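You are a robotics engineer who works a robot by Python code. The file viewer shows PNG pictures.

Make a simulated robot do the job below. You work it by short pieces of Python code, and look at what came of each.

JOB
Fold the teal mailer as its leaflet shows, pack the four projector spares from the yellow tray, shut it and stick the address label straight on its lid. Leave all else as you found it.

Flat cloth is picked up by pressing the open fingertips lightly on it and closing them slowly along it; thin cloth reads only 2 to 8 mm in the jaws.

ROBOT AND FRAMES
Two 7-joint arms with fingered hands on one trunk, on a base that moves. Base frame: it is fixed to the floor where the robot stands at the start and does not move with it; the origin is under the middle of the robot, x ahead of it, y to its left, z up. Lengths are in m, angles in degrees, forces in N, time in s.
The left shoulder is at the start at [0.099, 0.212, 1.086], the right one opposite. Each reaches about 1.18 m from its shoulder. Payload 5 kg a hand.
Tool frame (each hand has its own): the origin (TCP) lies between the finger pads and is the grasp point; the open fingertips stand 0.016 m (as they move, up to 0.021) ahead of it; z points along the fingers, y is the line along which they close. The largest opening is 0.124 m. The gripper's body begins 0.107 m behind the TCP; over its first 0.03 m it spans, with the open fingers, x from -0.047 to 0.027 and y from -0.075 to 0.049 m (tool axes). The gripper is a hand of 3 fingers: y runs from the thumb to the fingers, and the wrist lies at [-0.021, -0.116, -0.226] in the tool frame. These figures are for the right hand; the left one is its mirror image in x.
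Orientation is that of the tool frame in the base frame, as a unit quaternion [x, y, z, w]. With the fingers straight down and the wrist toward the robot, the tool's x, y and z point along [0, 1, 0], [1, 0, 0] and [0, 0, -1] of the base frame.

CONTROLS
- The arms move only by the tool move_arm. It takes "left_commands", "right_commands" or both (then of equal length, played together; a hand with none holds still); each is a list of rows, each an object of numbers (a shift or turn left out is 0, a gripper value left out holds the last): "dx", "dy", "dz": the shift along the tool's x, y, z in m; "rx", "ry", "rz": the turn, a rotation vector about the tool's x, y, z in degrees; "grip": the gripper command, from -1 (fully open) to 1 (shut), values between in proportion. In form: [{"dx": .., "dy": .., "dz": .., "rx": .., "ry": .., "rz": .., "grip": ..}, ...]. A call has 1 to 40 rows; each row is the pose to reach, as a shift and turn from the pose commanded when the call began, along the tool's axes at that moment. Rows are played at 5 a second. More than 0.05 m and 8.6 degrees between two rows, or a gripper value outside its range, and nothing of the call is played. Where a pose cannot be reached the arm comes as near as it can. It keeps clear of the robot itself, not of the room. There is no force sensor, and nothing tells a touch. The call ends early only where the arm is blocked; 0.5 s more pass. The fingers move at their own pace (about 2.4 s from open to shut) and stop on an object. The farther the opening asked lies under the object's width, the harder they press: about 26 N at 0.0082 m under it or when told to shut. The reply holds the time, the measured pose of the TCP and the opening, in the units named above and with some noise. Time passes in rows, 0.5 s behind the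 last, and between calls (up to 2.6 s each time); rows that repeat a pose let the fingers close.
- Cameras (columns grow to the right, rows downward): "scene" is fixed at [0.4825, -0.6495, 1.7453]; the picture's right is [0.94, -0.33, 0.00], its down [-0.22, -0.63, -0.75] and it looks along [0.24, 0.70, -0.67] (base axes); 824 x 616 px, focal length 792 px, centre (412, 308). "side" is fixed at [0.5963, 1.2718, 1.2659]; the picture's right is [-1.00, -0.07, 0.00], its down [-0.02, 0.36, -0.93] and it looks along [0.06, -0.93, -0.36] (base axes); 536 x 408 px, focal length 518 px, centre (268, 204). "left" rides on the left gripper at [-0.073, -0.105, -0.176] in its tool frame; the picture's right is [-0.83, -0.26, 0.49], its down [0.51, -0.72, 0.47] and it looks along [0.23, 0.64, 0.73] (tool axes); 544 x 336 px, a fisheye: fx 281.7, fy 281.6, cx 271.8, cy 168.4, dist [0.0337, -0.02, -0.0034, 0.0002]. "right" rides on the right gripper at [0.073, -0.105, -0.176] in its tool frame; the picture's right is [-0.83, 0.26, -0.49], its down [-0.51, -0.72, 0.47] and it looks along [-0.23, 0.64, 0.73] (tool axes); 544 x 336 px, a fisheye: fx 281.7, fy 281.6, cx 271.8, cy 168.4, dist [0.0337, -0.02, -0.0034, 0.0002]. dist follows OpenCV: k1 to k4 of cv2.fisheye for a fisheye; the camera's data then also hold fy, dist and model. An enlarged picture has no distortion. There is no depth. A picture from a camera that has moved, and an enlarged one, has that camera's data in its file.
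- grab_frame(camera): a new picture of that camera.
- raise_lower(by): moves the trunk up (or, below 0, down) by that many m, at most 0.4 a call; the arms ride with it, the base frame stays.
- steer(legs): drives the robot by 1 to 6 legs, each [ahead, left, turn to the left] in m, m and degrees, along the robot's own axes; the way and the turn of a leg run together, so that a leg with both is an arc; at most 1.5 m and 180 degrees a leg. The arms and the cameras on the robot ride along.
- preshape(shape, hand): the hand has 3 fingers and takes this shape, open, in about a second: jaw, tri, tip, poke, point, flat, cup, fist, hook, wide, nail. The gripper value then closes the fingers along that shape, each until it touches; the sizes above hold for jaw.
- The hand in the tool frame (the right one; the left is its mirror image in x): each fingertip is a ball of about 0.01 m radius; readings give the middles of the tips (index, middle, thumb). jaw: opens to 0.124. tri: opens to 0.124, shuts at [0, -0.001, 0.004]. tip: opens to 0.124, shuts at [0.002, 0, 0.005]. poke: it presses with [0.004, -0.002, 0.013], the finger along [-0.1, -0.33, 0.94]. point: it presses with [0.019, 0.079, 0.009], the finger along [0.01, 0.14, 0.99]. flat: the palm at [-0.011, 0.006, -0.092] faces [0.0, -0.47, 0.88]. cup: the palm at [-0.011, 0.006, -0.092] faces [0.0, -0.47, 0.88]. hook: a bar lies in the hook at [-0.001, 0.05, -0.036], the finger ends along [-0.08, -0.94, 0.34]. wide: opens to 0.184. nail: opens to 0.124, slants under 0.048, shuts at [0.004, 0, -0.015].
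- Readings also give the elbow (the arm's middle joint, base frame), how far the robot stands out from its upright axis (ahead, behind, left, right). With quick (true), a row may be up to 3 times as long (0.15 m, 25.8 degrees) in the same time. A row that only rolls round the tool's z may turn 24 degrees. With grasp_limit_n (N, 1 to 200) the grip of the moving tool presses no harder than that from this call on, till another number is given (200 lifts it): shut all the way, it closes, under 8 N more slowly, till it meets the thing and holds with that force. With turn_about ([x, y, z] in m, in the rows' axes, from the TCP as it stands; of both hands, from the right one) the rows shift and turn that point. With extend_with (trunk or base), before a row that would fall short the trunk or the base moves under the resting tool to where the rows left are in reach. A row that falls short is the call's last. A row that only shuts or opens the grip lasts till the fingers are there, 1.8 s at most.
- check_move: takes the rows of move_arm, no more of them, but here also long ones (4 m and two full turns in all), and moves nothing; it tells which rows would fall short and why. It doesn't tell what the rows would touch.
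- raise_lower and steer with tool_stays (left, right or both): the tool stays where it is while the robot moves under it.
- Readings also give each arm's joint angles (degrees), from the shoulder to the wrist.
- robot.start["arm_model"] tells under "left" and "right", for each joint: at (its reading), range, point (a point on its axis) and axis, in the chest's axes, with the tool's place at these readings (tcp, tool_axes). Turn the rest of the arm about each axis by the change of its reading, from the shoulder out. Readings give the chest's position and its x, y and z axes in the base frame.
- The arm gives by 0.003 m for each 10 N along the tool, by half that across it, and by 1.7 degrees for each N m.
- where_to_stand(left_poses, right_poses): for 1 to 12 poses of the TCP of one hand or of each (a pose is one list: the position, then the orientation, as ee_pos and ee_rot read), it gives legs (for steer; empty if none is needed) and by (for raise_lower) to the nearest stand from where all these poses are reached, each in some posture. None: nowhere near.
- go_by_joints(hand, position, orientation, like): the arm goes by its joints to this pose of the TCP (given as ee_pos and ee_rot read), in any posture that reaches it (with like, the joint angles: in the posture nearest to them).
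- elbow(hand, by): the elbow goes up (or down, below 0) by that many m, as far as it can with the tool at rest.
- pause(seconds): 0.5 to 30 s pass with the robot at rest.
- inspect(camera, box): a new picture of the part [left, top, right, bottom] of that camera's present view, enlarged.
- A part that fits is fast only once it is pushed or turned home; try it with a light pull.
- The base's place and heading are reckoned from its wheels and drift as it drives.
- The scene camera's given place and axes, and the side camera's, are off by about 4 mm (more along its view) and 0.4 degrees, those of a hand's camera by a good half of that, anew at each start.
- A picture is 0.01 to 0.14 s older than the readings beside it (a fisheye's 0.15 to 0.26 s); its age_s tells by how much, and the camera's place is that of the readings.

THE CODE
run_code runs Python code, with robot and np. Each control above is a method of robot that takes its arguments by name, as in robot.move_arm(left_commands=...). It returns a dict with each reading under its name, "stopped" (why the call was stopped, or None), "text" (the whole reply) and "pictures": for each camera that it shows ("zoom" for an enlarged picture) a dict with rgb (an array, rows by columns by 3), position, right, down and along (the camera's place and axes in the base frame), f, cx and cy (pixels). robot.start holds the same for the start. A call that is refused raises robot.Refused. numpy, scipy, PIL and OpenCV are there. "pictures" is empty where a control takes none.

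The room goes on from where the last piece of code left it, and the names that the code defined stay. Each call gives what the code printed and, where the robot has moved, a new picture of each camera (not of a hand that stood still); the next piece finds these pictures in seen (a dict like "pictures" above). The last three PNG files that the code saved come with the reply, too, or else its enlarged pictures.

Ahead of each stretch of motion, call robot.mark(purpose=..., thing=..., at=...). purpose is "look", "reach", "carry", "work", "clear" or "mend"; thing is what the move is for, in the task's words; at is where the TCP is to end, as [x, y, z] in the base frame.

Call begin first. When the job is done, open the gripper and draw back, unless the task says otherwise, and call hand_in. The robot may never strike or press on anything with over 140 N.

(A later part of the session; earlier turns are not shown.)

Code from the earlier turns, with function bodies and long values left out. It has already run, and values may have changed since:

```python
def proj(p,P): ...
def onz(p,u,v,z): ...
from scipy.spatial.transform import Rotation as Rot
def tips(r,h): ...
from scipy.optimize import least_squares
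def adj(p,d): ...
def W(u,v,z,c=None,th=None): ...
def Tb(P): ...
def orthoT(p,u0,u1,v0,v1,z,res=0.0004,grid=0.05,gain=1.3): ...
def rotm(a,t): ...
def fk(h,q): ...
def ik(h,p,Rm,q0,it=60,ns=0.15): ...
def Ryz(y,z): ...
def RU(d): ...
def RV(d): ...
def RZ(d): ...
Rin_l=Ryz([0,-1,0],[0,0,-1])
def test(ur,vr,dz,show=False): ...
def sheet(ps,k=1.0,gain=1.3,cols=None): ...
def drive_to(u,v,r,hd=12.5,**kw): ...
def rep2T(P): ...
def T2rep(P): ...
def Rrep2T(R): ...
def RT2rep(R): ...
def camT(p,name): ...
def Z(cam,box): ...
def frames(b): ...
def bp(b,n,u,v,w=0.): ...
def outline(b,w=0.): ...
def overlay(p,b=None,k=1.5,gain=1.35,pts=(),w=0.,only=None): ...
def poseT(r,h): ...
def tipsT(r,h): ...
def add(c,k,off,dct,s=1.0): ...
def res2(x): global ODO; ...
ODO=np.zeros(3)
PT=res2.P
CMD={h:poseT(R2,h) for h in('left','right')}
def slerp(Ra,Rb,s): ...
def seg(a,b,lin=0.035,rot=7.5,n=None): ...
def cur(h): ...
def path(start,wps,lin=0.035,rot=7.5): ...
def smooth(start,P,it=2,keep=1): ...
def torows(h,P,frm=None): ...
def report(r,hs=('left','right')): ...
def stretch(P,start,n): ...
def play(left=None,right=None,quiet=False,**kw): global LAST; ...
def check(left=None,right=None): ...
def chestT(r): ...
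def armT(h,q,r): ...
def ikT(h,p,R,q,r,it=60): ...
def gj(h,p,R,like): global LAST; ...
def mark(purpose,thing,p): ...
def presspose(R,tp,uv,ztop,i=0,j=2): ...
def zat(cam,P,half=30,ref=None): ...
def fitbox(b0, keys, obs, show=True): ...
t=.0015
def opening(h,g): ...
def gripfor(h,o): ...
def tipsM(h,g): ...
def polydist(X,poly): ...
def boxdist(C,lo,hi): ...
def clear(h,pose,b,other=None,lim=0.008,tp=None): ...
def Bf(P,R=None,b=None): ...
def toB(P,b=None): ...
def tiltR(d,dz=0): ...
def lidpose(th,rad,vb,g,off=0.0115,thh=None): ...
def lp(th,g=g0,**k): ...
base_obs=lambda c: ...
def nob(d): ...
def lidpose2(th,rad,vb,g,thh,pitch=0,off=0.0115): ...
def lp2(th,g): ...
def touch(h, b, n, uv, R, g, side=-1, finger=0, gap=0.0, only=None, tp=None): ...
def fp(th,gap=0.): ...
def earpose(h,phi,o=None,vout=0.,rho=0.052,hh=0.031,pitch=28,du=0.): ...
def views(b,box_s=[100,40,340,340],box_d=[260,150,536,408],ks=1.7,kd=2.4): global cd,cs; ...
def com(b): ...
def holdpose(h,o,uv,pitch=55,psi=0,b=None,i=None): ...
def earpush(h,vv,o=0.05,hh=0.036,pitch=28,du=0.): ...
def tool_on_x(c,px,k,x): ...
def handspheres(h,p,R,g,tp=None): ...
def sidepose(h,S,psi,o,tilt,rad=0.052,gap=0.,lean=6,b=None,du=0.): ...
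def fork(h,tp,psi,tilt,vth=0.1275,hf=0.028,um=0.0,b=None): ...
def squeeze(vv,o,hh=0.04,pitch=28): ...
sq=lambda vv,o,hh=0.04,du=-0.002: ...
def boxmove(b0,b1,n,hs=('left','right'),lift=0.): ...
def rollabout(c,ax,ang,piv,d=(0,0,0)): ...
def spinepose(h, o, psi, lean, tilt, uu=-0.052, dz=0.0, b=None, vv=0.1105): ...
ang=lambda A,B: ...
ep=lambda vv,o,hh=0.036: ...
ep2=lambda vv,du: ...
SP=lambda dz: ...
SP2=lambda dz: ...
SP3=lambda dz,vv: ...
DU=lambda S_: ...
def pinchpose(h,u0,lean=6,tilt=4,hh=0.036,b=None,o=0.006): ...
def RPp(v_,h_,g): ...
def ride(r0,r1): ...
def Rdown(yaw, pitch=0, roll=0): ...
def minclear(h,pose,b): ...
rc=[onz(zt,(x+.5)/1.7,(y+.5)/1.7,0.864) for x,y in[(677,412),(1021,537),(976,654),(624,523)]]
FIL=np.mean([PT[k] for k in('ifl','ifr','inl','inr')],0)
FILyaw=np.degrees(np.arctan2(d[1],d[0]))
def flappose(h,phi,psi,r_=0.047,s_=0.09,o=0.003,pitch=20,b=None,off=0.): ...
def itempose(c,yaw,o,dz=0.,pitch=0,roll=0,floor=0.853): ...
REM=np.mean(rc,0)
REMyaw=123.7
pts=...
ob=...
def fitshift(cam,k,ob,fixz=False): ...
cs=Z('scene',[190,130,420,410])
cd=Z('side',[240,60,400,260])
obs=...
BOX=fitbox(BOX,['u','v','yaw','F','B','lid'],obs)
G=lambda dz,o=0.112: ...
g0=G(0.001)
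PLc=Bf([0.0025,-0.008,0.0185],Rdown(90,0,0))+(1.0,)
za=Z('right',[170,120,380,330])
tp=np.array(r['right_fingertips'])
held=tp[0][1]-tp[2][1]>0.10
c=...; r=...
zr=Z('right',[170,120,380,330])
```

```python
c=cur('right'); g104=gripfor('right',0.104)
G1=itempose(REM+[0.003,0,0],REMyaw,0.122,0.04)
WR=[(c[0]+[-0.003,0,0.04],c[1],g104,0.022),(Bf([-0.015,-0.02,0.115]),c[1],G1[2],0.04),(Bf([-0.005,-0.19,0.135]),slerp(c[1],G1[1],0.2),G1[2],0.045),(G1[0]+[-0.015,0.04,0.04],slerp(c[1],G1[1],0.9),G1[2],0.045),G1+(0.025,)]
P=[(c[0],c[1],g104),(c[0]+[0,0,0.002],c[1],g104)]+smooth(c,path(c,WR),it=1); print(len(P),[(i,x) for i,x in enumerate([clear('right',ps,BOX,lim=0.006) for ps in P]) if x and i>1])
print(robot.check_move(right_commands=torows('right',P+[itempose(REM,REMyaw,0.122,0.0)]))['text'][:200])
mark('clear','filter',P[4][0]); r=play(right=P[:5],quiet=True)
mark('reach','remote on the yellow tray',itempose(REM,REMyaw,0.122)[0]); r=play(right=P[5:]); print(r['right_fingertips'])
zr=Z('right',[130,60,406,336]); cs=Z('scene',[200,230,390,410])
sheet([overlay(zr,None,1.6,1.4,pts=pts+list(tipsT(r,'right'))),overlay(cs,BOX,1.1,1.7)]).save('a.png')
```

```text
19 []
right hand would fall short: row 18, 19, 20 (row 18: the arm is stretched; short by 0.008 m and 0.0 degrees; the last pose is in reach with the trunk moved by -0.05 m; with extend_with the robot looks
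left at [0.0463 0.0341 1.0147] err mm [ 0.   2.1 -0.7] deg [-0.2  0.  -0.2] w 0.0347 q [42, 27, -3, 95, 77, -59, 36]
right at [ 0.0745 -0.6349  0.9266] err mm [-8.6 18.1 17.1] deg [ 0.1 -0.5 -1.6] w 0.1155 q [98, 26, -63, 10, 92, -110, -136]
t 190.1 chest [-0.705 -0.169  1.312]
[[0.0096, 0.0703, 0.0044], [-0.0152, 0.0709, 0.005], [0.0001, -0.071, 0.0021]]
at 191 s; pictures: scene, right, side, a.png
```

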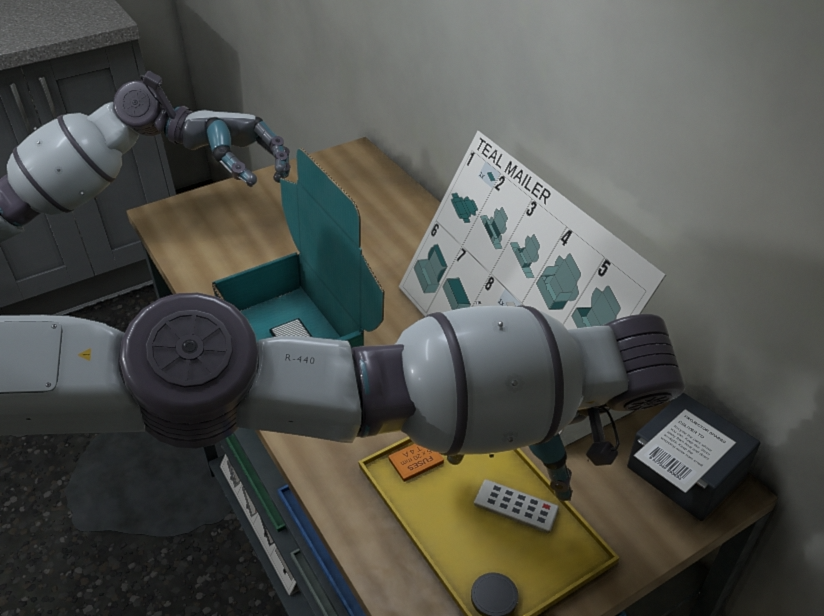

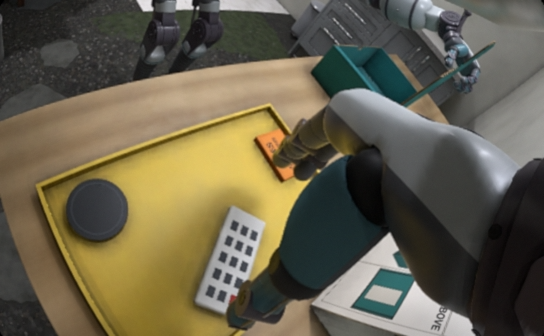

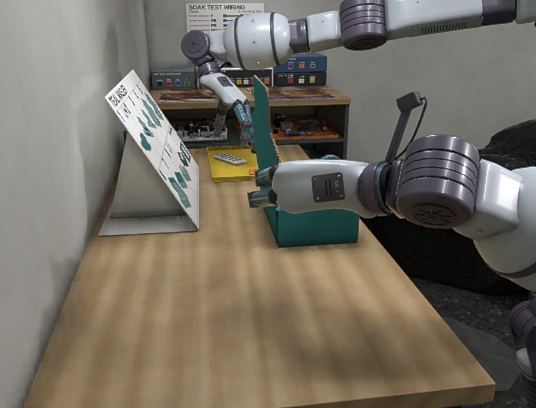

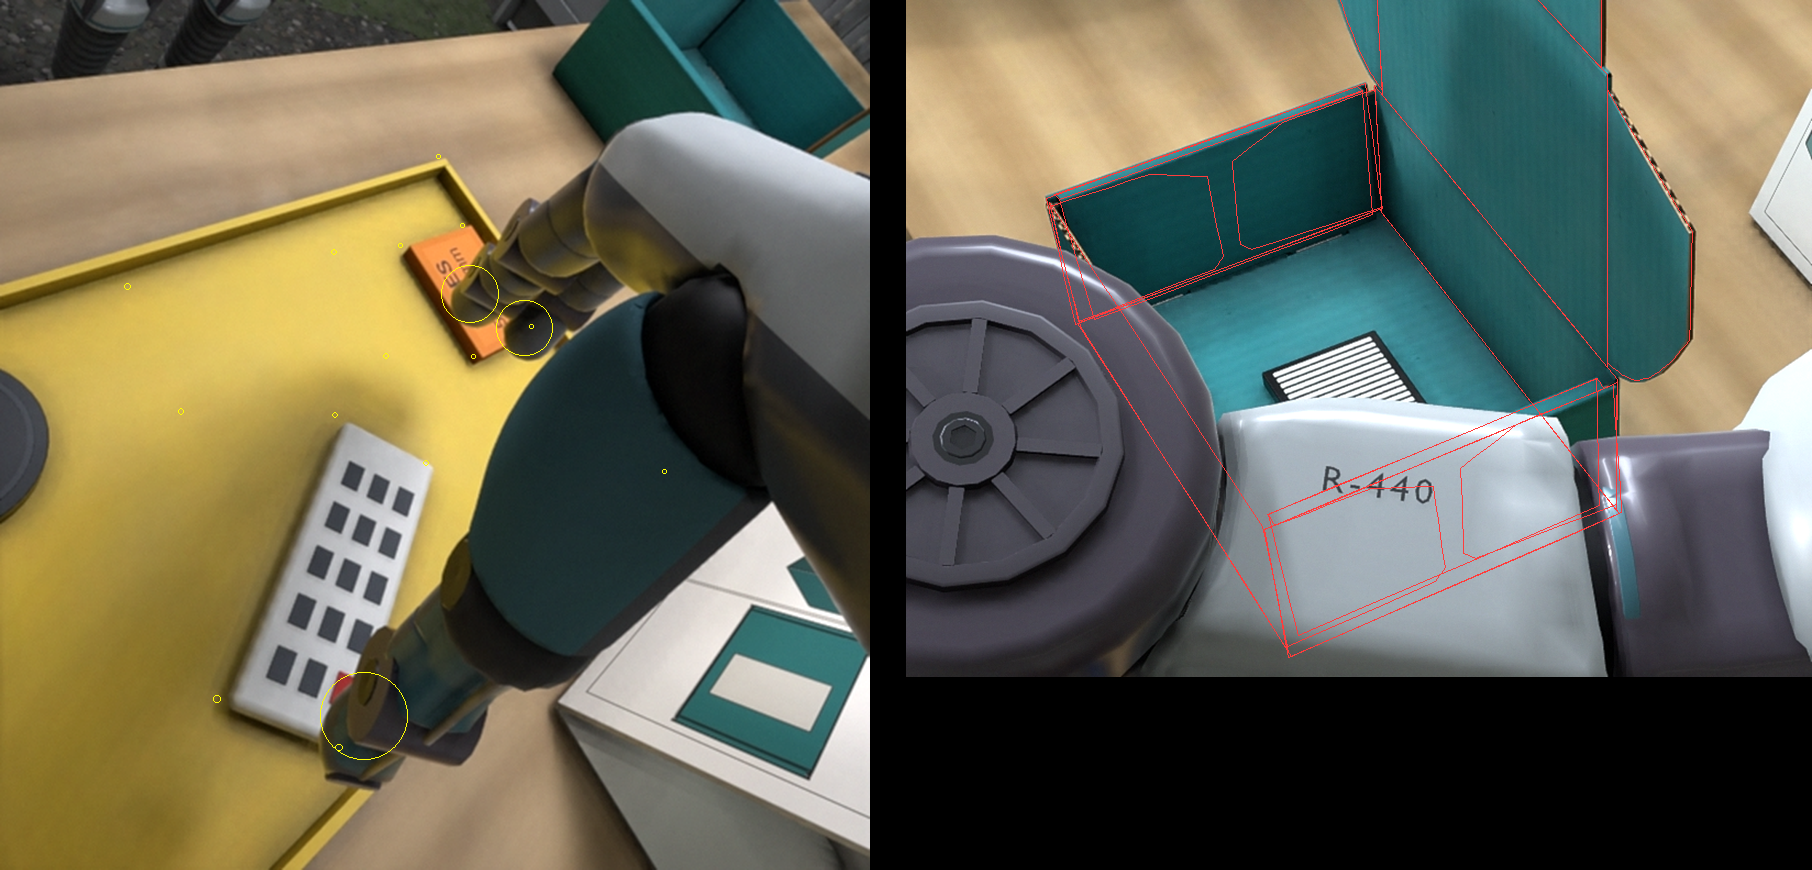

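```python
print(r['text'][:1500])
am=robot.start['arm_model']['right']; print([(j.get('name'),j['range']) for j in am['joints']] if 'joints' in am else am.keys())
def rp(ps): return [float(a) for a in T2rep(ps[0])]+[float(a) for a in Rot.from_matrix(RT2rep(ps[1])).as_quat()]
Rlab=RZ(10)@RV(-80)@Ryz([1,0,0],[0,0,-1])
poses=[itempose(REM,REMyaw,0.122,0.0),itempose(PT['cap'],45,0.06,0),(np.array([0.24,-0.74,0.9265]),Rlab,0)]
for k in([0],[1],[2],[0,1,2]):
    print(k,robot.where_to_stand(right_poses=[rp(poses[i]) for i in k])['text'][:300])
```

```text
t: 190.1
left_ee_pos: [0.6194, 0.5405, 1.0147]
left_ee_rot: [0.469, 0.672, -0.358, 0.447]
left_width: 0.0347
left_shape: wide
left_fingertips: [[-0.0092, 0.0266, 0.0049], [0.0158, 0.0269, 0.0048], [0.0004, -0.0285, 0.0031]]
left_joint angles: [42.3, 27.3, -2.7, 94.8, 77.0, -59.3, 35.5]
left_elbow: [0.037, 0.6407, 0.9208]
right_ee_pos: [0.7959, -0.1054, 0.9266]
right_ee_rot: [-0.382, 0.924, 0.0, 0.004]
right_width: 0.1155
right_shape: wide
right_fingertips: [[0.0096, 0.0703, 0.0044], [-0.0152, 0.0709, 0.005], [0.0001, -0.071, 0.0021]]
right_joint angles: [97.8, 26.2, -62.8, 10.4, 91.9, -110.0, -136.5]
right_elbow: [0.4603, -0.1106, 1.2235]
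right hand out of reach, approached as far as the arm can: row 13 (row 13: the arm is stretched; short by 0.005 m and 0.0 degrees)
right joints allow a turn about the tool's z of: [300.0, 0.0]
trunk travel left (down, up): [-0.493, 0.07]
robot x, y, heading: [-0.102, 0.1684, 12.8]
stands out: [0.955, 0.26, 0.533, 0.627]
chest position: [-0.0724, 0.1756, 1.312]
chest axes: [[0.9131, 0.2083, -0.3505], [-0.2224, 0.975, -0.0001], [0.3417, 0.078, 0.9366]]
dict_keys(['at', 'range', 'point', 'axis', 'slides', 'tcp', 'tool_axes'])
[0] legs: [[0.15, -0.075, 0.0]]
by: -0.1
[1] legs: [[0.075, 0.0, 0.0]]
by: 0.0
[2] legs: []
by: -0.4
[0, 1, 2] legs: [[0.15, -0.075, 0.0]]
by: -0.1
at 195 s; pictures: scene, side
```

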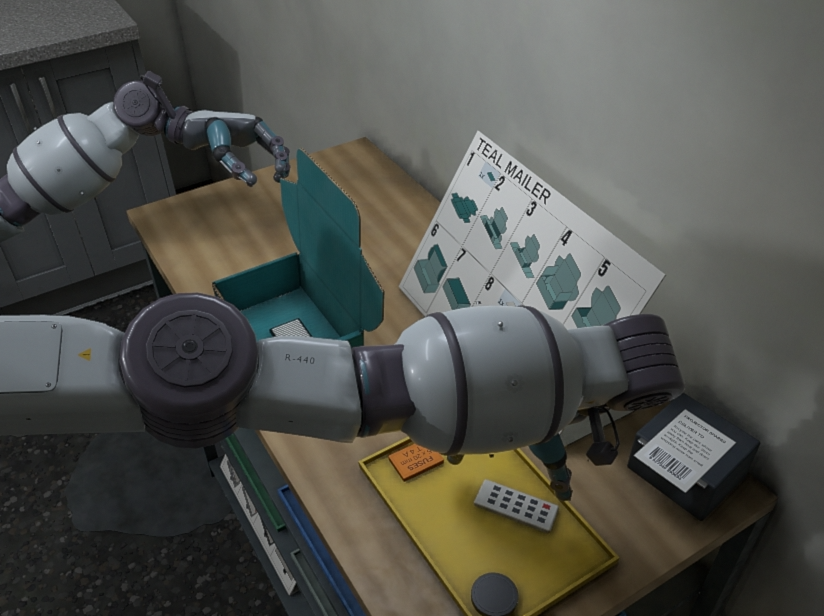

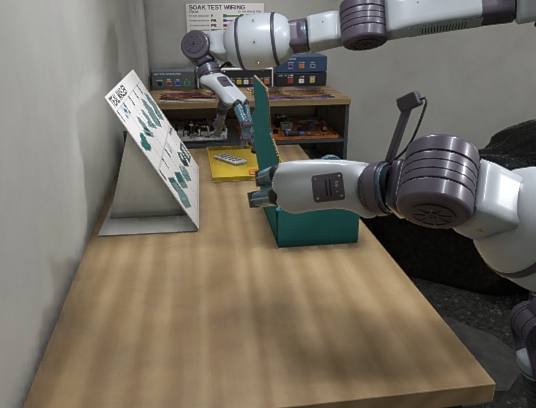

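```python
cc,Rcc=chestT(r)
def ikS(h,ps,q,d):
    q,e,mg,P=ik(h,Rcc.T@(ps[0]-(cc+d)),Rcc.T@ps[1],np.radians(q),it=80); return round(e*1000),round(mg),int(np.degrees(q[3]))
qR=[60,40,-45,80,80,-60,-30]; qL=[42,27,-3,95,77,-59,36]
Rn=lambda pitch,yaw=0: RZ(yaw)@RV(-(90-pitch))@Ryz([1,0,0],[0,0,-1])
tests=[('rem','right',itempose(REM,REMyaw,0.122,0.0),[90,40,-60,40,95,-100,-130]),('cap','right',itempose(PT['cap'],45,0.06,0),qR),('lab','right',(np.array([0.24,-0.74,0.9265]),Rn(10,10),0),[60,20,-20,50,0,20,0]),
('flapL0','left',flappose('left',0,5),qL),('flapL1','left',flappose('left',90,58),qL),('flapR0','right',flappose('right',0,5),qL),('flapR1','right',flappose('right',90,58),qL),
('tuck','right',(Bf([0.03,0,0.2]),Rn(20),0),[20,20,0,110,0,0,0]),('labput','right',(Bf([-0.06,-0.02,0.085]),Rn(10),0),[0,20,0,110,0,20,0]),('push','right',(Bf([-0.09,0,0.1]),Rn(35),0),[0,20,0,110,0,0,0]),('holdL','left',(Bf([0.0,0.112,0.04]),Rin_l,0),[67,27,-45,94,65,-92,-55])]
for d in[(0,0,0),(0.06,-0.06,0),(0.08,-0.08,0),(0.06,-0.12,0),(0.06,-0.10,-0.05),(0.12,-0.075,0)]:
    print(d,[(n,)+ikS(h,ps,q,np.array(d)) for n,h,ps,q in tests])
```

```text
(0, 0, 0) [('rem', 25, 4, 5), ('cap', 0, 49, 72), ('lab', 10, 6, 7), ('flapL0', 0, 46, 97), ('flapL1', 0, 22, 121), ('flapR0', 0, 49, 95), ('flapR1', 0, 20, 123), ('tuck', 0, 15, 116), ('labput', 0, 21, 110), ('push', 0, 17, 127), ('holdL', 0, 42, 89)]
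(0.06, -0.06, 0) [('rem', 0, 16, 46), ('cap', 0, 55, 89), ('lab', 0, 49, 51), ('flapL0', 0, 39, 104), ('flapL1', 0, 13, 131), ('flapR0', 0, 37, 106), ('flapR1', 0, 14, 129), ('tuck', 0, 9, 120), ('labput', 0, 22, 113), ('push', 0, 15, 128), ('holdL', 0, 43, 99)]
(0.08, -0.08, 0) [('rem', 0, 18, 55), ('cap', 0, 50, 94), ('lab', 0, 56, 58), ('flapL0', 0, 38, 106), ('flapL1', 0, 10, 133), ('flapR0', 0, 33, 110), ('flapR1', 0, 13, 131), ('tuck', 0, 3, 121), ('labput', 0, 22, 113), ('push', 0, 15, 129), ('holdL', 0, 41, 102)]
(0.06, -0.12, 0) [('rem', 0, 19, 53), ('cap', 0, 49, 95), ('lab', 0, 55, 58), ('flapL0', 0, 43, 101), ('flapL1', 0, 12, 131), ('flapR0', 0, 35, 108), ('flapR1', 0, 17, 127), ('tuck', 50, 0, 116), ('labput', 0, 21, 109), ('push', 0, 20, 124), ('holdL', 0, 42, 98)]
(0.06, -0.1, -0.05) [('rem', 0, 16, 55), ('cap', 0, 48, 95), ('lab', 0, 59, 63), ('flapL0', 0, 39, 105), ('flapL1', 0, 9, 134), ('flapR0', 0, 33, 110), ('flapR1', 0, 13, 131), ('tuck', 0, 22, 121), ('labput', 0, 17, 116), ('push', 0, 13, 130), ('holdL', 0, 41, 101)]
(0.12, -0.075, 0) [('rem', 0, 20, 65), ('cap', 0, 45, 99), ('lab', 0, 60, 65), ('flapL0', 0, 32, 112), ('flapL1', 0, 5, 138), ('flapR0', 0, 28, 116), ('flapR1', 0, 8, 136), ('tuck', 1, 0, 125), ('labput', 0, 23, 116), ('push', 0, 10, 132), ('holdL', 0, 35, 109)]
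at 195 s; pictures: none, as the robot has not moved
```

```python
mark('reach','remote on the yellow tray',itempose(REM,REMyaw,0.122)[0])
r=robot.steer(legs=[[0.05,-0.06,0.0]],tool_stays='both'); LAST=r; print(r['stopped'],r['robot x, y, heading'],r['t'])
for h in CMD: print(h,(poseT(r,h)[0]-CMD[h][0]).round(4)); CMD[h]=poseT(r,h)
G1=itempose(REM,REMyaw,0.122,0.03)
r=play(right=path(cur('right'),[G1+(0.02,)]))
zr=Z('right',[130,60,406,336]); zl=Z('left',[260,150,446,336])
sheet([overlay(zr,None,1.8,1.4,pts=pts+list(tipsT(r,'right'))),overlay(zl,BOX,1.8,1.7)]).save('a.png')
```

```text
None [-0.0416, 0.118, 13.1] 198.5
left [-0.001   0.003  -0.0003]
right [-0.0102  0.0195  0.0169]
left at [0.045  0.0351 1.0153] err mm [-0.3  0.2  0.2] deg [0. 0. 0.] w 0.0347 q [36, 32, 3, 99, 83, -61, 33]
right at [ 0.0787 -0.6562  0.8987] err mm [-1.4 -3.1 -0.8] deg [0.1 0.  0.2] w 0.1155 q [86, 40, -60, 46, 99, -106, -119]
t 200.5 chest [-0.655 -0.228  1.313]
at 202 s; pictures: scene, right, side, a.png
```

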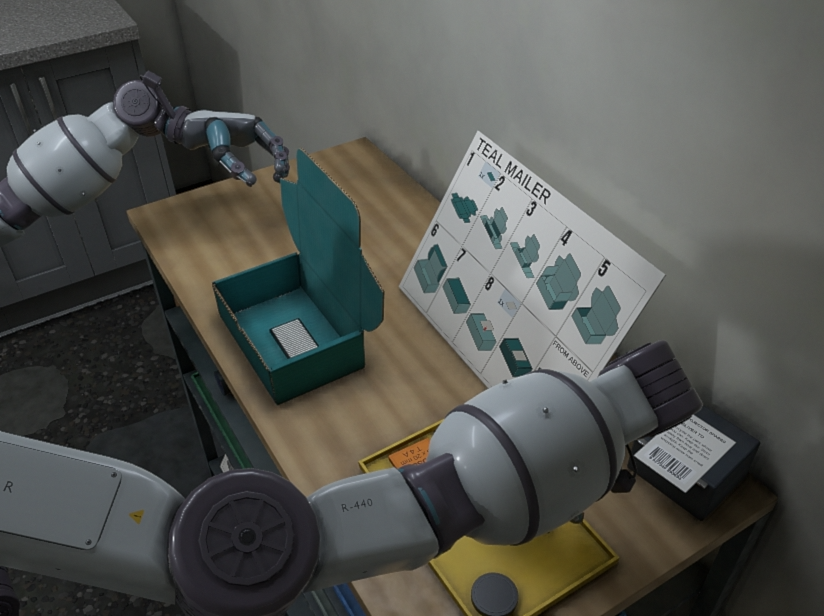

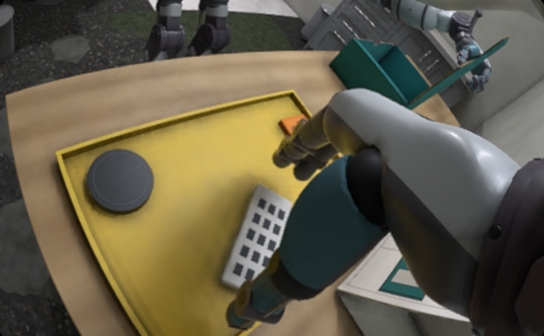

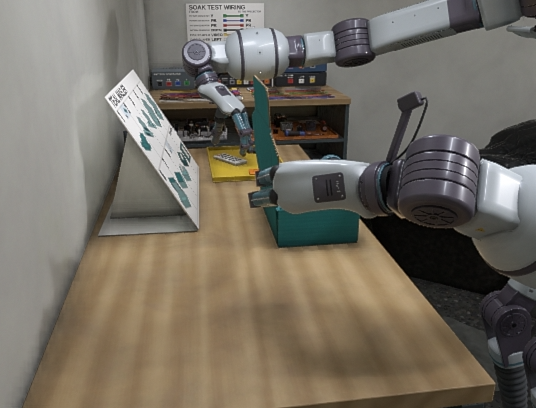

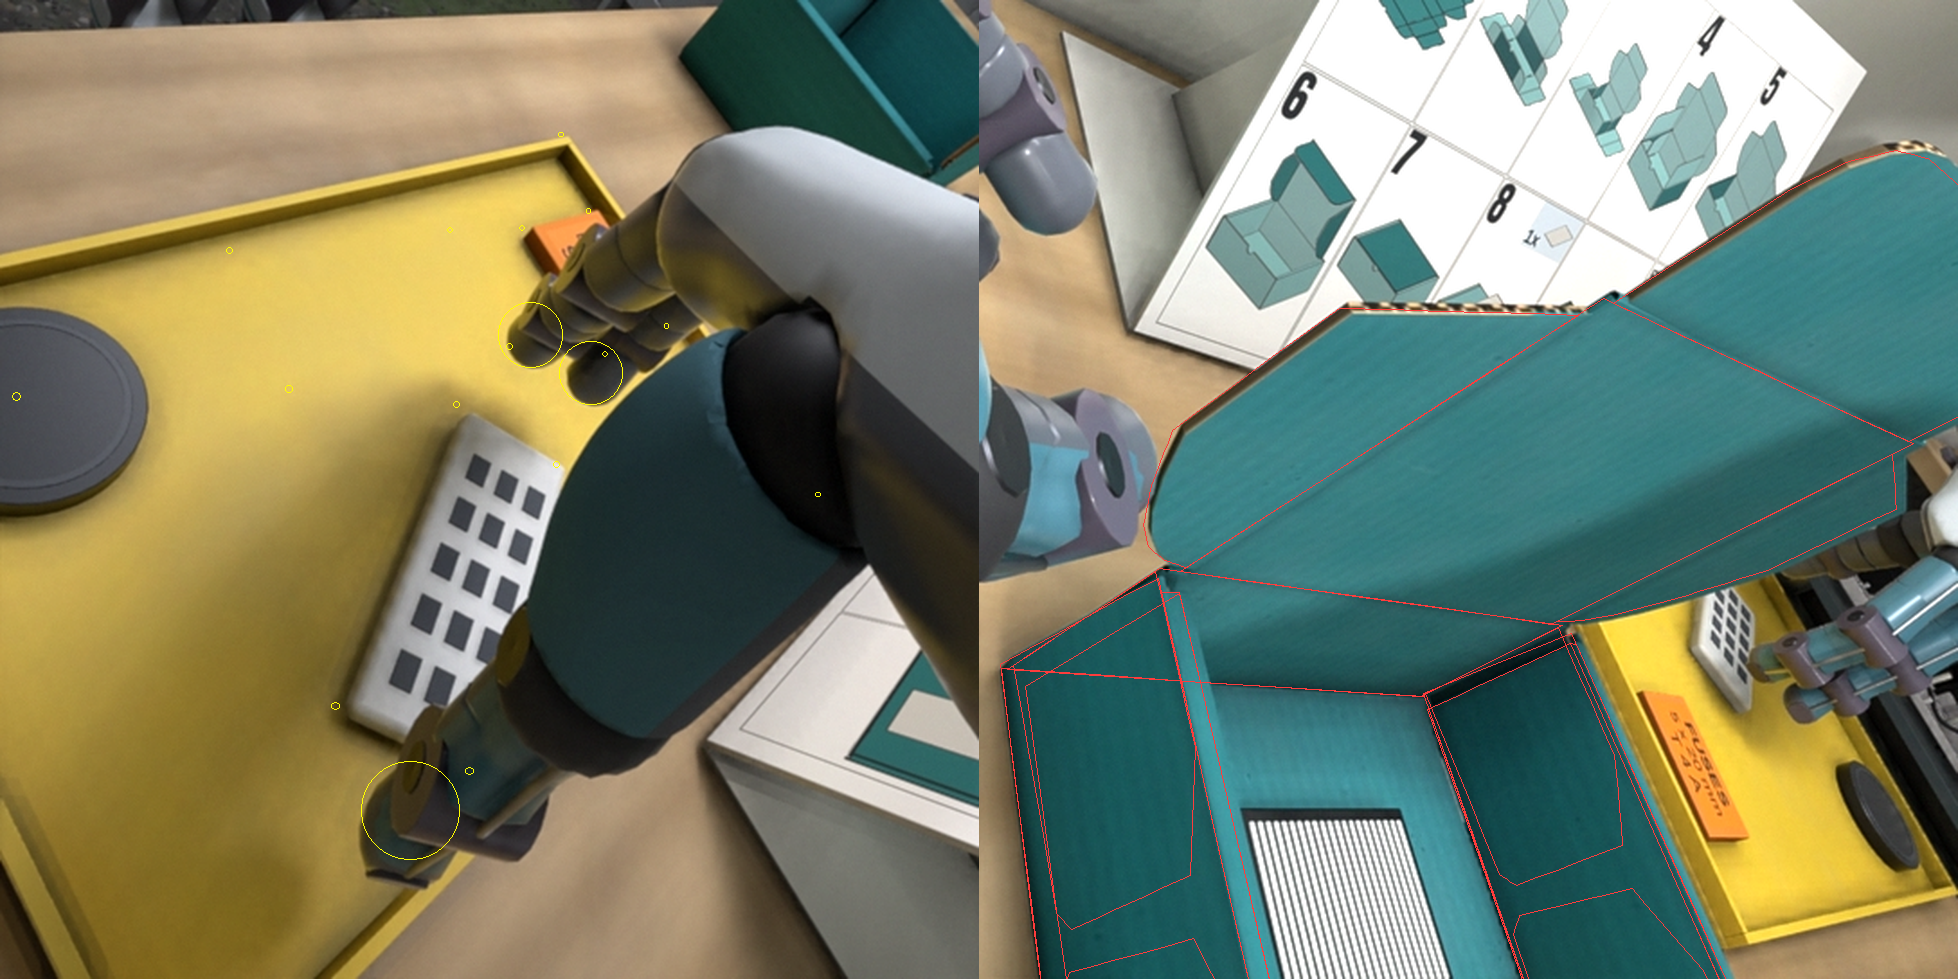

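```python
ob=[(PT['tnl'],(568,138)),(PT['fnl'],(597,211)),(PT['fnr'],(528,231)),(rc[3],(468,411)),(rc[2],(346,722)),(rc[0],(566,466))]
d2=fitshift(zr,1.8,ob,True); d3=fitshift(zr,1.8,ob)
err=poseT(r,'right')[0]-CMD['right'][0]
CMD['right']=(CMD['right'][0]+[err[0],err[1],0],CMD['right'][1])
G=lambda dz,o=0.122: itempose(REM+d2,REMyaw,o,dz)
r=play(right=[G(0.016),G(0.005),G(-0.0005)],quiet=True); report(r,('right',)); print(tipsT(r,'right').round(4))
g0=G(-0.0005); r=play(right=[(g0[0],g0[1],1.0)],grasp_limit_n=12); print(r['right_fingertips'],tipsT(r,'right').round(4))
za=Z('right',[170,120,380,330]); overlay(za,None,1.6,1.6).save('a.png')
```

```text
shift mm [3.3 2.3 0. ] res [-0.3  0.4 -0.9  2.   0.5  0.6 -0.7 -0.4  0.6 -2.6 -0.3  1.2]
shift mm [ 3.9 -0.5  3.4] res [ 0.2 -1.  -0.3  1.   0.8 -0.3 -0.8 -0.4 -0.1 -0.9  0.2  1.5]
right at [ 0.0839 -0.6499  0.87  ] err mm [0.6 0.9 1. ] deg [0.1 0.  0.4] w 0.1154 q [85, 37, -60, 42, 98, -105, -121]
[[ 0.0366 -0.597   0.8657]
 [ 0.0568 -0.5826  0.8651]
 [ 0.1236 -0.7088  0.8678]]
left at [0.045  0.0351 1.0153] err mm [-0.3  0.2  0.2] deg [0. 0. 0.] w 0.0347 q [36, 32, 3, 99, 83, -61, 33]
right at [ 0.0837 -0.6499  0.8699] err mm [0.4 0.8 0.9] deg [0.2 0.  0.2] w 0.1007 q [85, 37, -60, 42, 98, -105, -121]
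t 206.2 chest [-0.655 -0.228  1.313]
[[0.0085, 0.0619, 0.0047], [-0.0158, 0.0602, 0.0052], [0.0001, -0.0623, 0.0032]] [[ 0.0421 -0.6033  0.8654]
 [ 0.0632 -0.5911  0.8649]
 [ 0.1184 -0.7017  0.8665]]
at 206 s; pictures: scene, right, side, a.png
```

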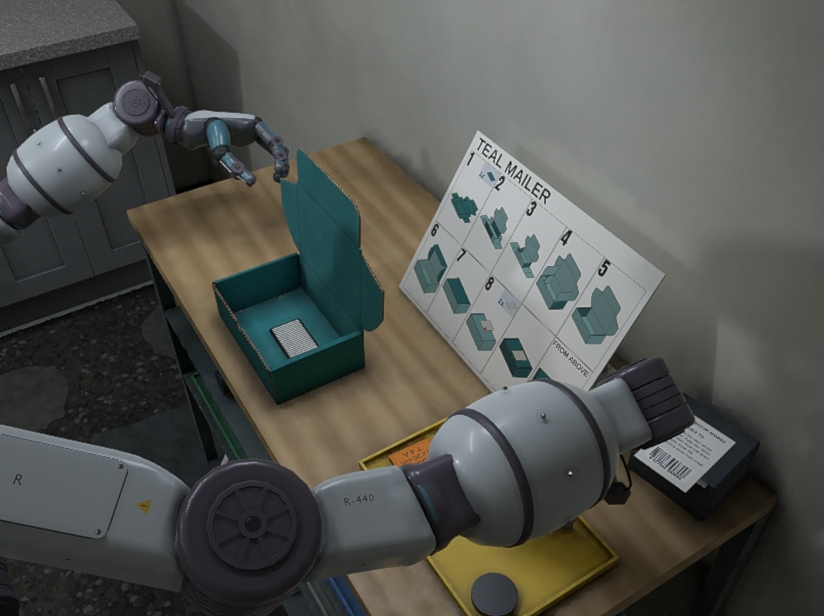

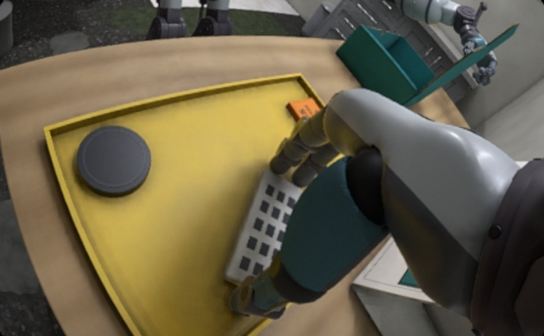

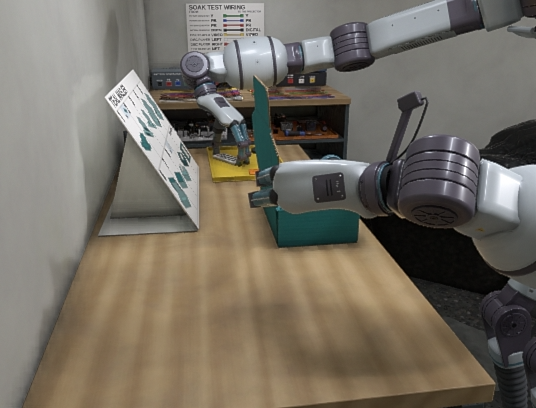

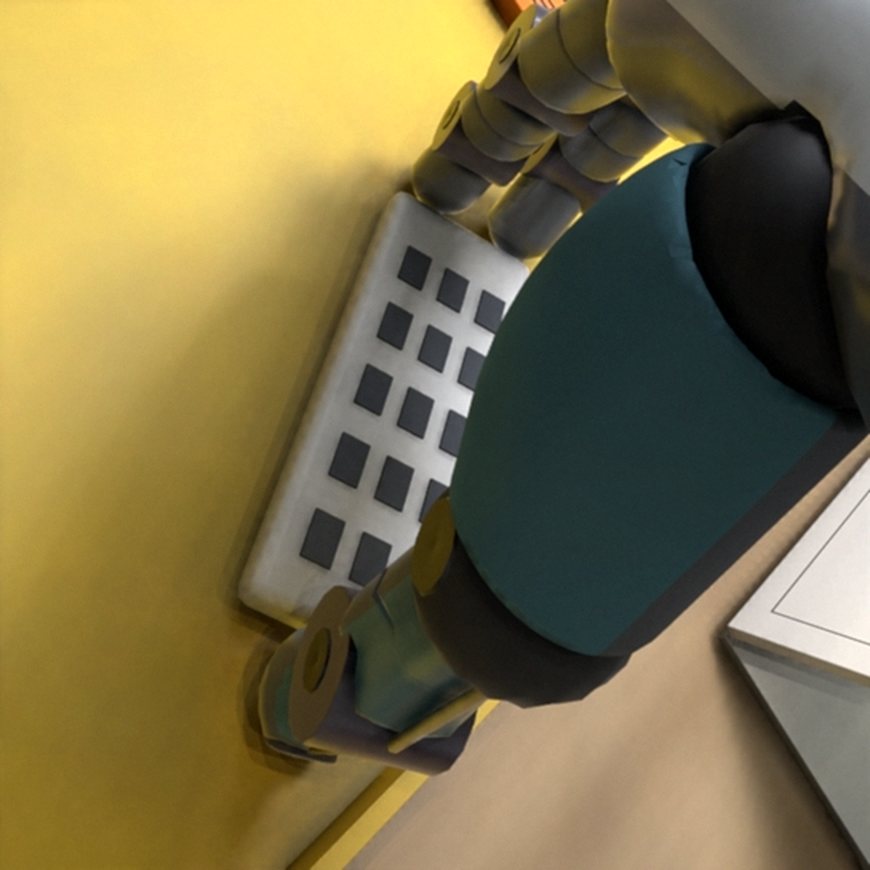

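```python
p,R=poseT(r,'right'); A=[(onz(za,(x+.5)/1.6,(y+.5)/1.6,0.864)-p)@R for x,y in[(398,189),(237,604)]]; print(np.round(A,4))
cs=Z('scene',[250,300,340,375]); overlay(cs,None,1.2,1.7).save('b.png')
print([toB(onz(zl,(x+.5)/1.8,(y+.5)/1.8,0.861)).round(4) for x,y in[(264,808),(421,808)]])
xoff=np.mean([a[0] for a in A])-0.0207; yawoff=np.degrees(np.arctan2(A[0][0]-A[1][0],A[0][1]-A[1][1])); print(xoff,yawoff)
c=cur('right'); PLc=Bf([-0.0445+xoff,-0.012,0.018],Rdown(90+yawoff))+(1.0,)
print(toB(PLc[0]),clear('right',(PLc[0],PLc[1],gripfor('right',0.115)),BOX,lim=0.01))
mark('carry','remote',PLc[0])
r=play(right=[(c[0]+[-0.003*i,0.002*i,dz],c[1],1.0) for i,dz in enumerate((0.006,0.02,0.045))],quiet=True); print(r['right_width'],r['right_fingertips'])
tp=np.array(r['right_fingertips']); held=tp[0][1]-tp[2][1]>0.115
if held:
    c=cur('right')
    WR=[(c[0]+[-0.03,0.05,0.05],slerp(c[1],PLc[1],0.25),1.0),(Bf([-0.03,-0.19,0.125]),slerp(c[1],PLc[1],0.9),1.0,0.042),(Bf([-0.04,-0.022,0.115]),PLc[1],1.0,0.04),(PLc[0]+[0.002,0,0.05],PLc[1],1.0,0.028),(PLc[0]+[0,0,0.022],PLc[1],1.0,0.018)]
    P=smooth(c,path(c,WR),it=1); print(len(P),[(i,x) for i,x in enumerate([clear('right',(p,R,gripfor('right',0.10)),BOX,lim=0.006) for p,R,g in P]) if x])
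    r=play(right=P); print(r['right_fingertips'],toB(tipsT(r,'right')).round(4))
zr=Z('right',[170,120,380,330]); zl=Z('left',[270,250,380,336]); sheet([overlay(zr,BOX,1.6,1.8),overlay(zl,BOX,1.6,1.8)]).save('a.png')
```

```text
[[ 0.0182  0.0487  0.0061]
 [ 0.0184 -0.0563  0.0057]]
[array([0.0327, 0.0282, 0.0095]), array([ 0.0315, -0.0588,  0.0095])]
-0.0024017743818944455 -0.08827846235152327
[-0.04690177 -0.012       0.018     ] {'middlenail-base': -1, 'indexnail-base': 1, 'indextip-base': 2, 'middletip-base': 2, 'thumbtip-base': 3, 'thumbnail-base': 7, 'index-F': 4, 'indextip-F': 8, 'middlenail-table': 2, 'indexnail-table': 4, 'indextip-table': 5, 'middletip-table': 5, 'thumbtip-table': 6, 'thumbnail-table': 10}
0.0979 [[0.0096, 0.0605, 0.0054], [-0.0163, 0.0592, 0.0037], [0.0002, -0.0588, 0.0033]]
18 [(17, {'index-F': 6})]
left at [0.0463 0.035  1.0157] err mm [1.  0.1 0.6] deg [0. 0. 0.] w 0.0347 q [36, 32, 3, 99, 83, -61, 33]
right at [-0.0802 -0.213   0.8907] err mm [ 1.2 -0.  -0.8] deg [-0.1  0.1 -0.1] w 0.0976 q [73, 36, -64, 104, 81, -66, -33]
t 211.3 chest [-0.655 -0.229  1.314]
[[0.0088, 0.0592, 0.0047], [-0.0163, 0.0592, 0.0037], [0.0002, -0.0588, 0.0033]] [[-0.0543  0.0472  0.0344]
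 [-0.0292  0.0471  0.0354]
 [-0.0461 -0.0708  0.036 ]]
at 211 s; pictures: scene, right, side, b.png, a.png
```

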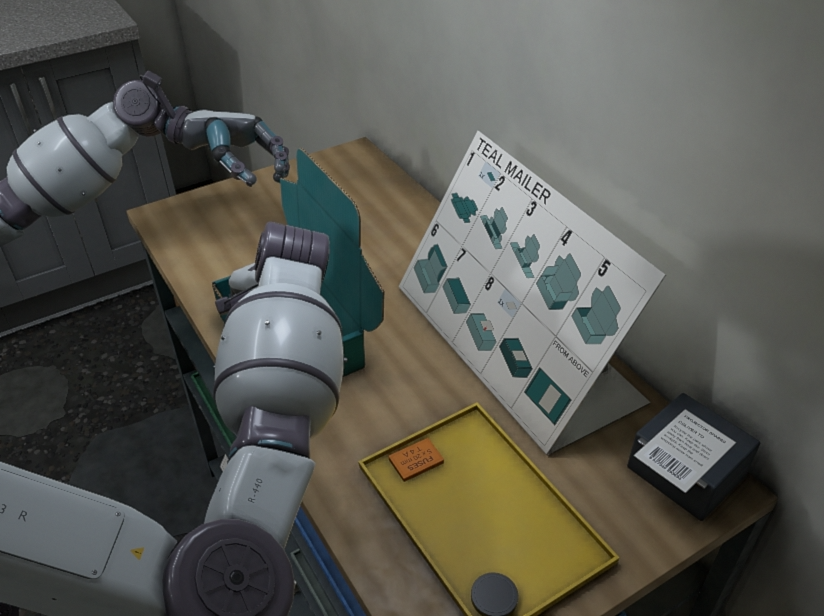

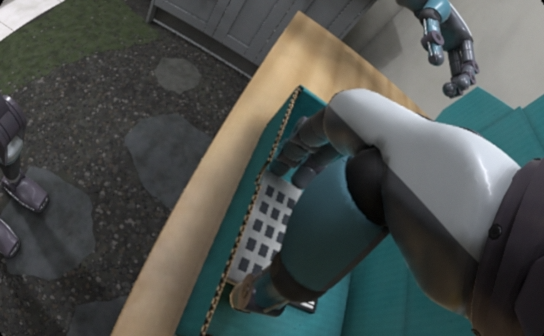

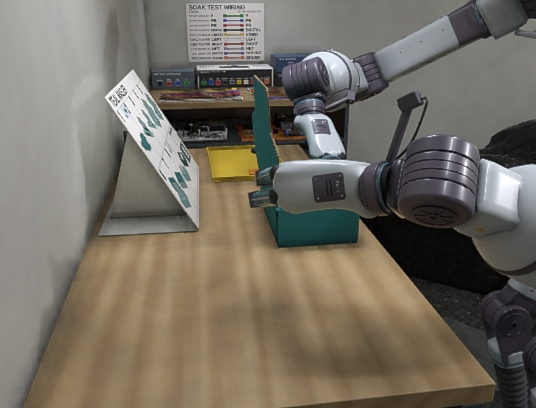

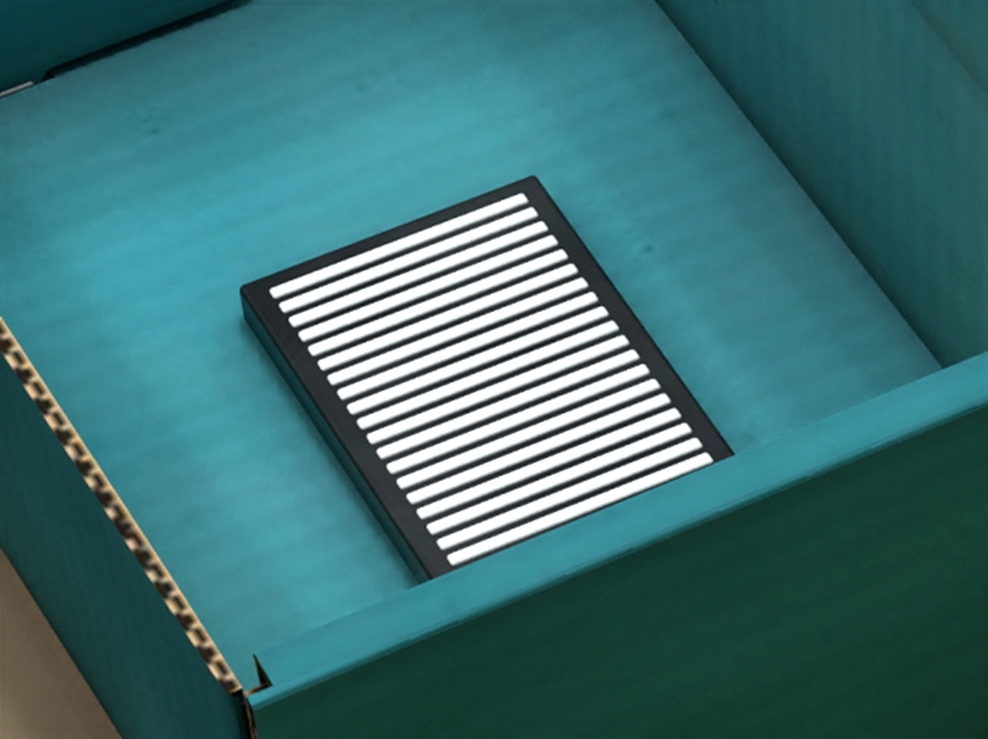

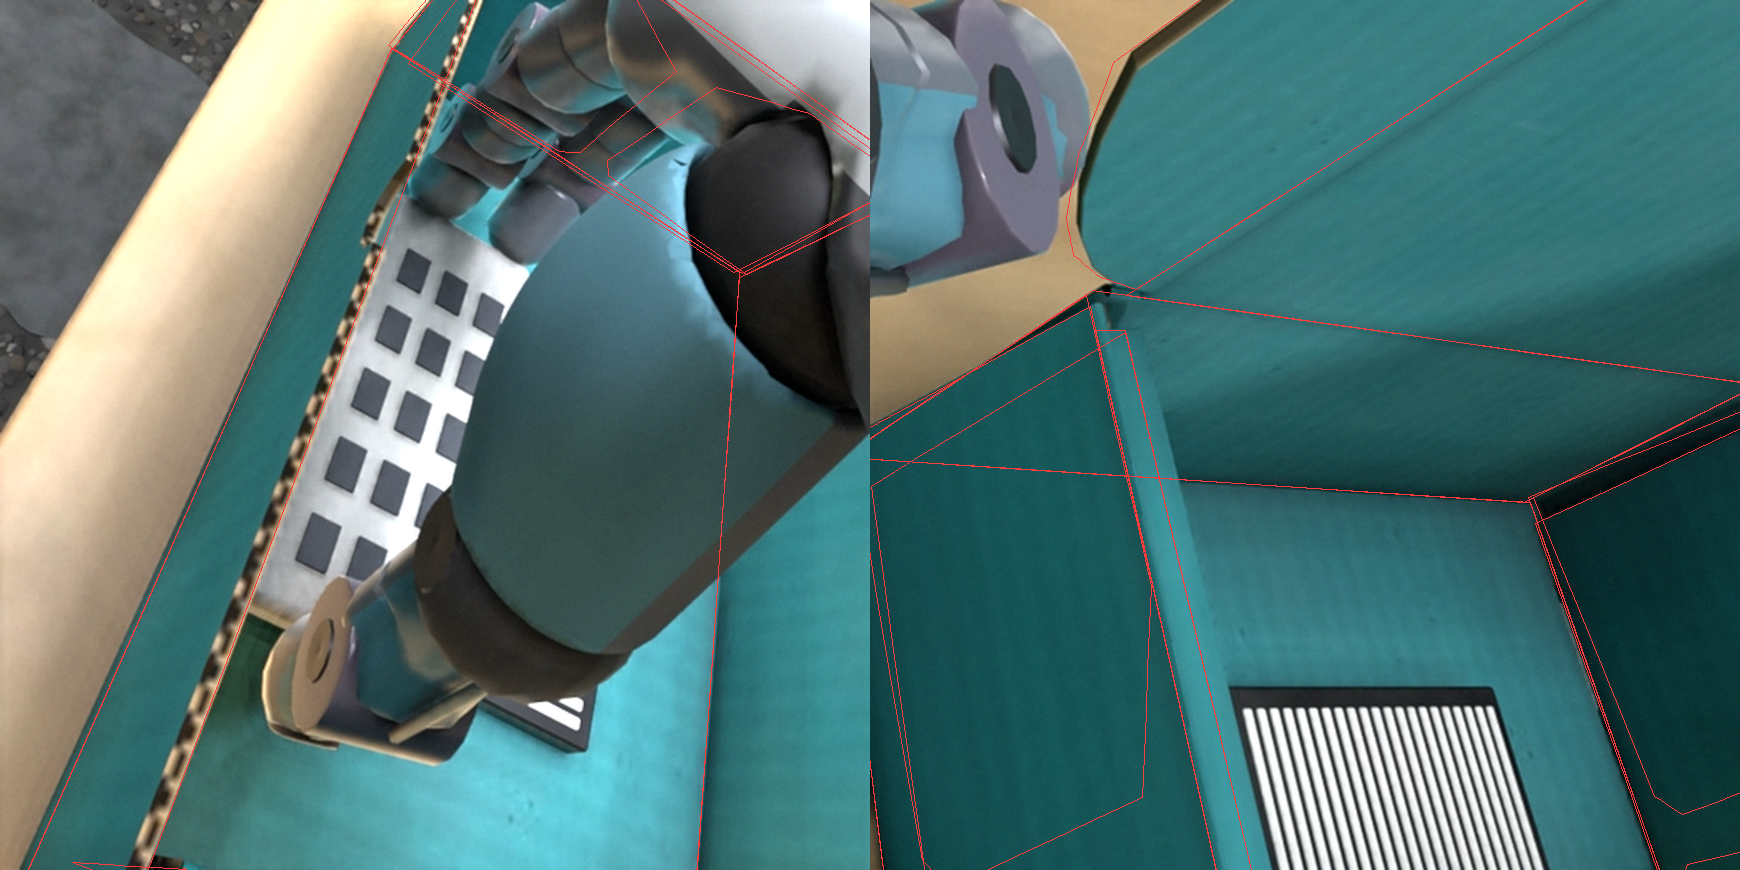

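```python
e=[onz(zt0,(x+.5)/1.7,(y+.5)/1.7,0.864) for x,y in[(612,945),(831,952)]] if 'zt0' in globals() else None
zt=Z('scene',[440,540,540,616]); overlay(zt,None,1.0,1.5,pts=[np.r_[PT['cap'],0.0275]]).save('b.png')
c=cur('right'); PLc=(PLc[0]+[-0.0015,0,0],PLc[1],1.0); g116=gripfor('right',0.116)
CAP=np.array(PT['cap'])+[0.003,0.001,0]; Gc=lambda dz,o=0.068: itempose(CAP+0.002*np.array([0.707,0.707,0]),45,o,dz)
G1=Gc(0.035); up=(PLc[0]+[0.003,0,0.04],PLc[1],g116)
WR=[up+(0.022,),(Bf([-0.04,-0.02,0.115]),PLc[1],g116,0.04),(Bf([-0.025,-0.2,0.135]),slerp(PLc[1],G1[1],0.3),G1[2],0.045),(G1[0]+[0,0.05,0.045],slerp(PLc[1],G1[1],0.95),G1[2],0.047),G1+(0.025,)]
P=smooth(PLc,path((PLc[0],PLc[1],g116),WR),it=1); P=[(p,R,g if i<3 else G1[2]) for i,(p,R,g) in enumerate(P)]
P0=[(PLc[0]+[0,0,dz],PLc[1],1.0) for dz in(0.010,0.003,0.0)]
print(len(P),[(i,x) for i,x in enumerate([clear('right',ps,BOX,lim=0.004) for ps in P]) if x])
ck=robot.check_move(right_commands=torows('right',P0+P+[Gc(0)]))['text'][:200]; print(ck); assert 'every row' in ck
r=play(right=P0,quiet=True); report(r,('right',))
mark('clear','remote',P[3][0]); r=play(right=[(PLc[0],PLc[1],g116),(PLc[0]+[0,0,0.002],PLc[1],g116)]+P[:3],quiet=True)
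mark('reach','lens cap on the yellow tray',Gc(0)[0]); r=play(right=P[3:]); print(r['right_fingertips'])
zr=Z('right',[130,60,406,336]); cs=Z('scene',[200,230,390,410])
sheet([overlay(zr,None,1.7,1.4,pts=pts+list(tipsT(r,'right'))),overlay(cs,BOX,1.1,1.7)]).save('a.png')
```

```text
19 []
every row is in reach
right fingertips at the last pose, as now bent (base frame): [[0.758, -0.166, 0.865], [0.78, -0.178, 0.866], [0.703, -0.271, 0.866]]
right at [-0.0828 -0.2139  0.8766] err mm [ 0.1 -1.   7.1] deg [-1.2 -0.2 -0.1] w 0.0686 q [72, 35, -65, 104, 79, -66, -33]
left at [0.0447 0.0336 1.0155] err mm [-0.5 -1.3  0.4] deg [0. 0. 0.] w 0.0347 q [36, 32, 3, 99, 83, -61, 33]
right at [-0.0109 -0.7343  0.905 ] err mm [ 1.4 -0.6  0.5] deg [ 0.2 -0.1  0.1] w 0.0674 q [61, 72, -49, 89, 101, -53, -43]
t 219.0 chest [-0.656 -0.229  1.315]
[[0.0079, 0.043, 0.0051], [-0.016, 0.0436, 0.0046], [-0.0003, -0.0446, 0.0045]]
at 219 s; pictures: scene, right, side, b.png, a.png
```

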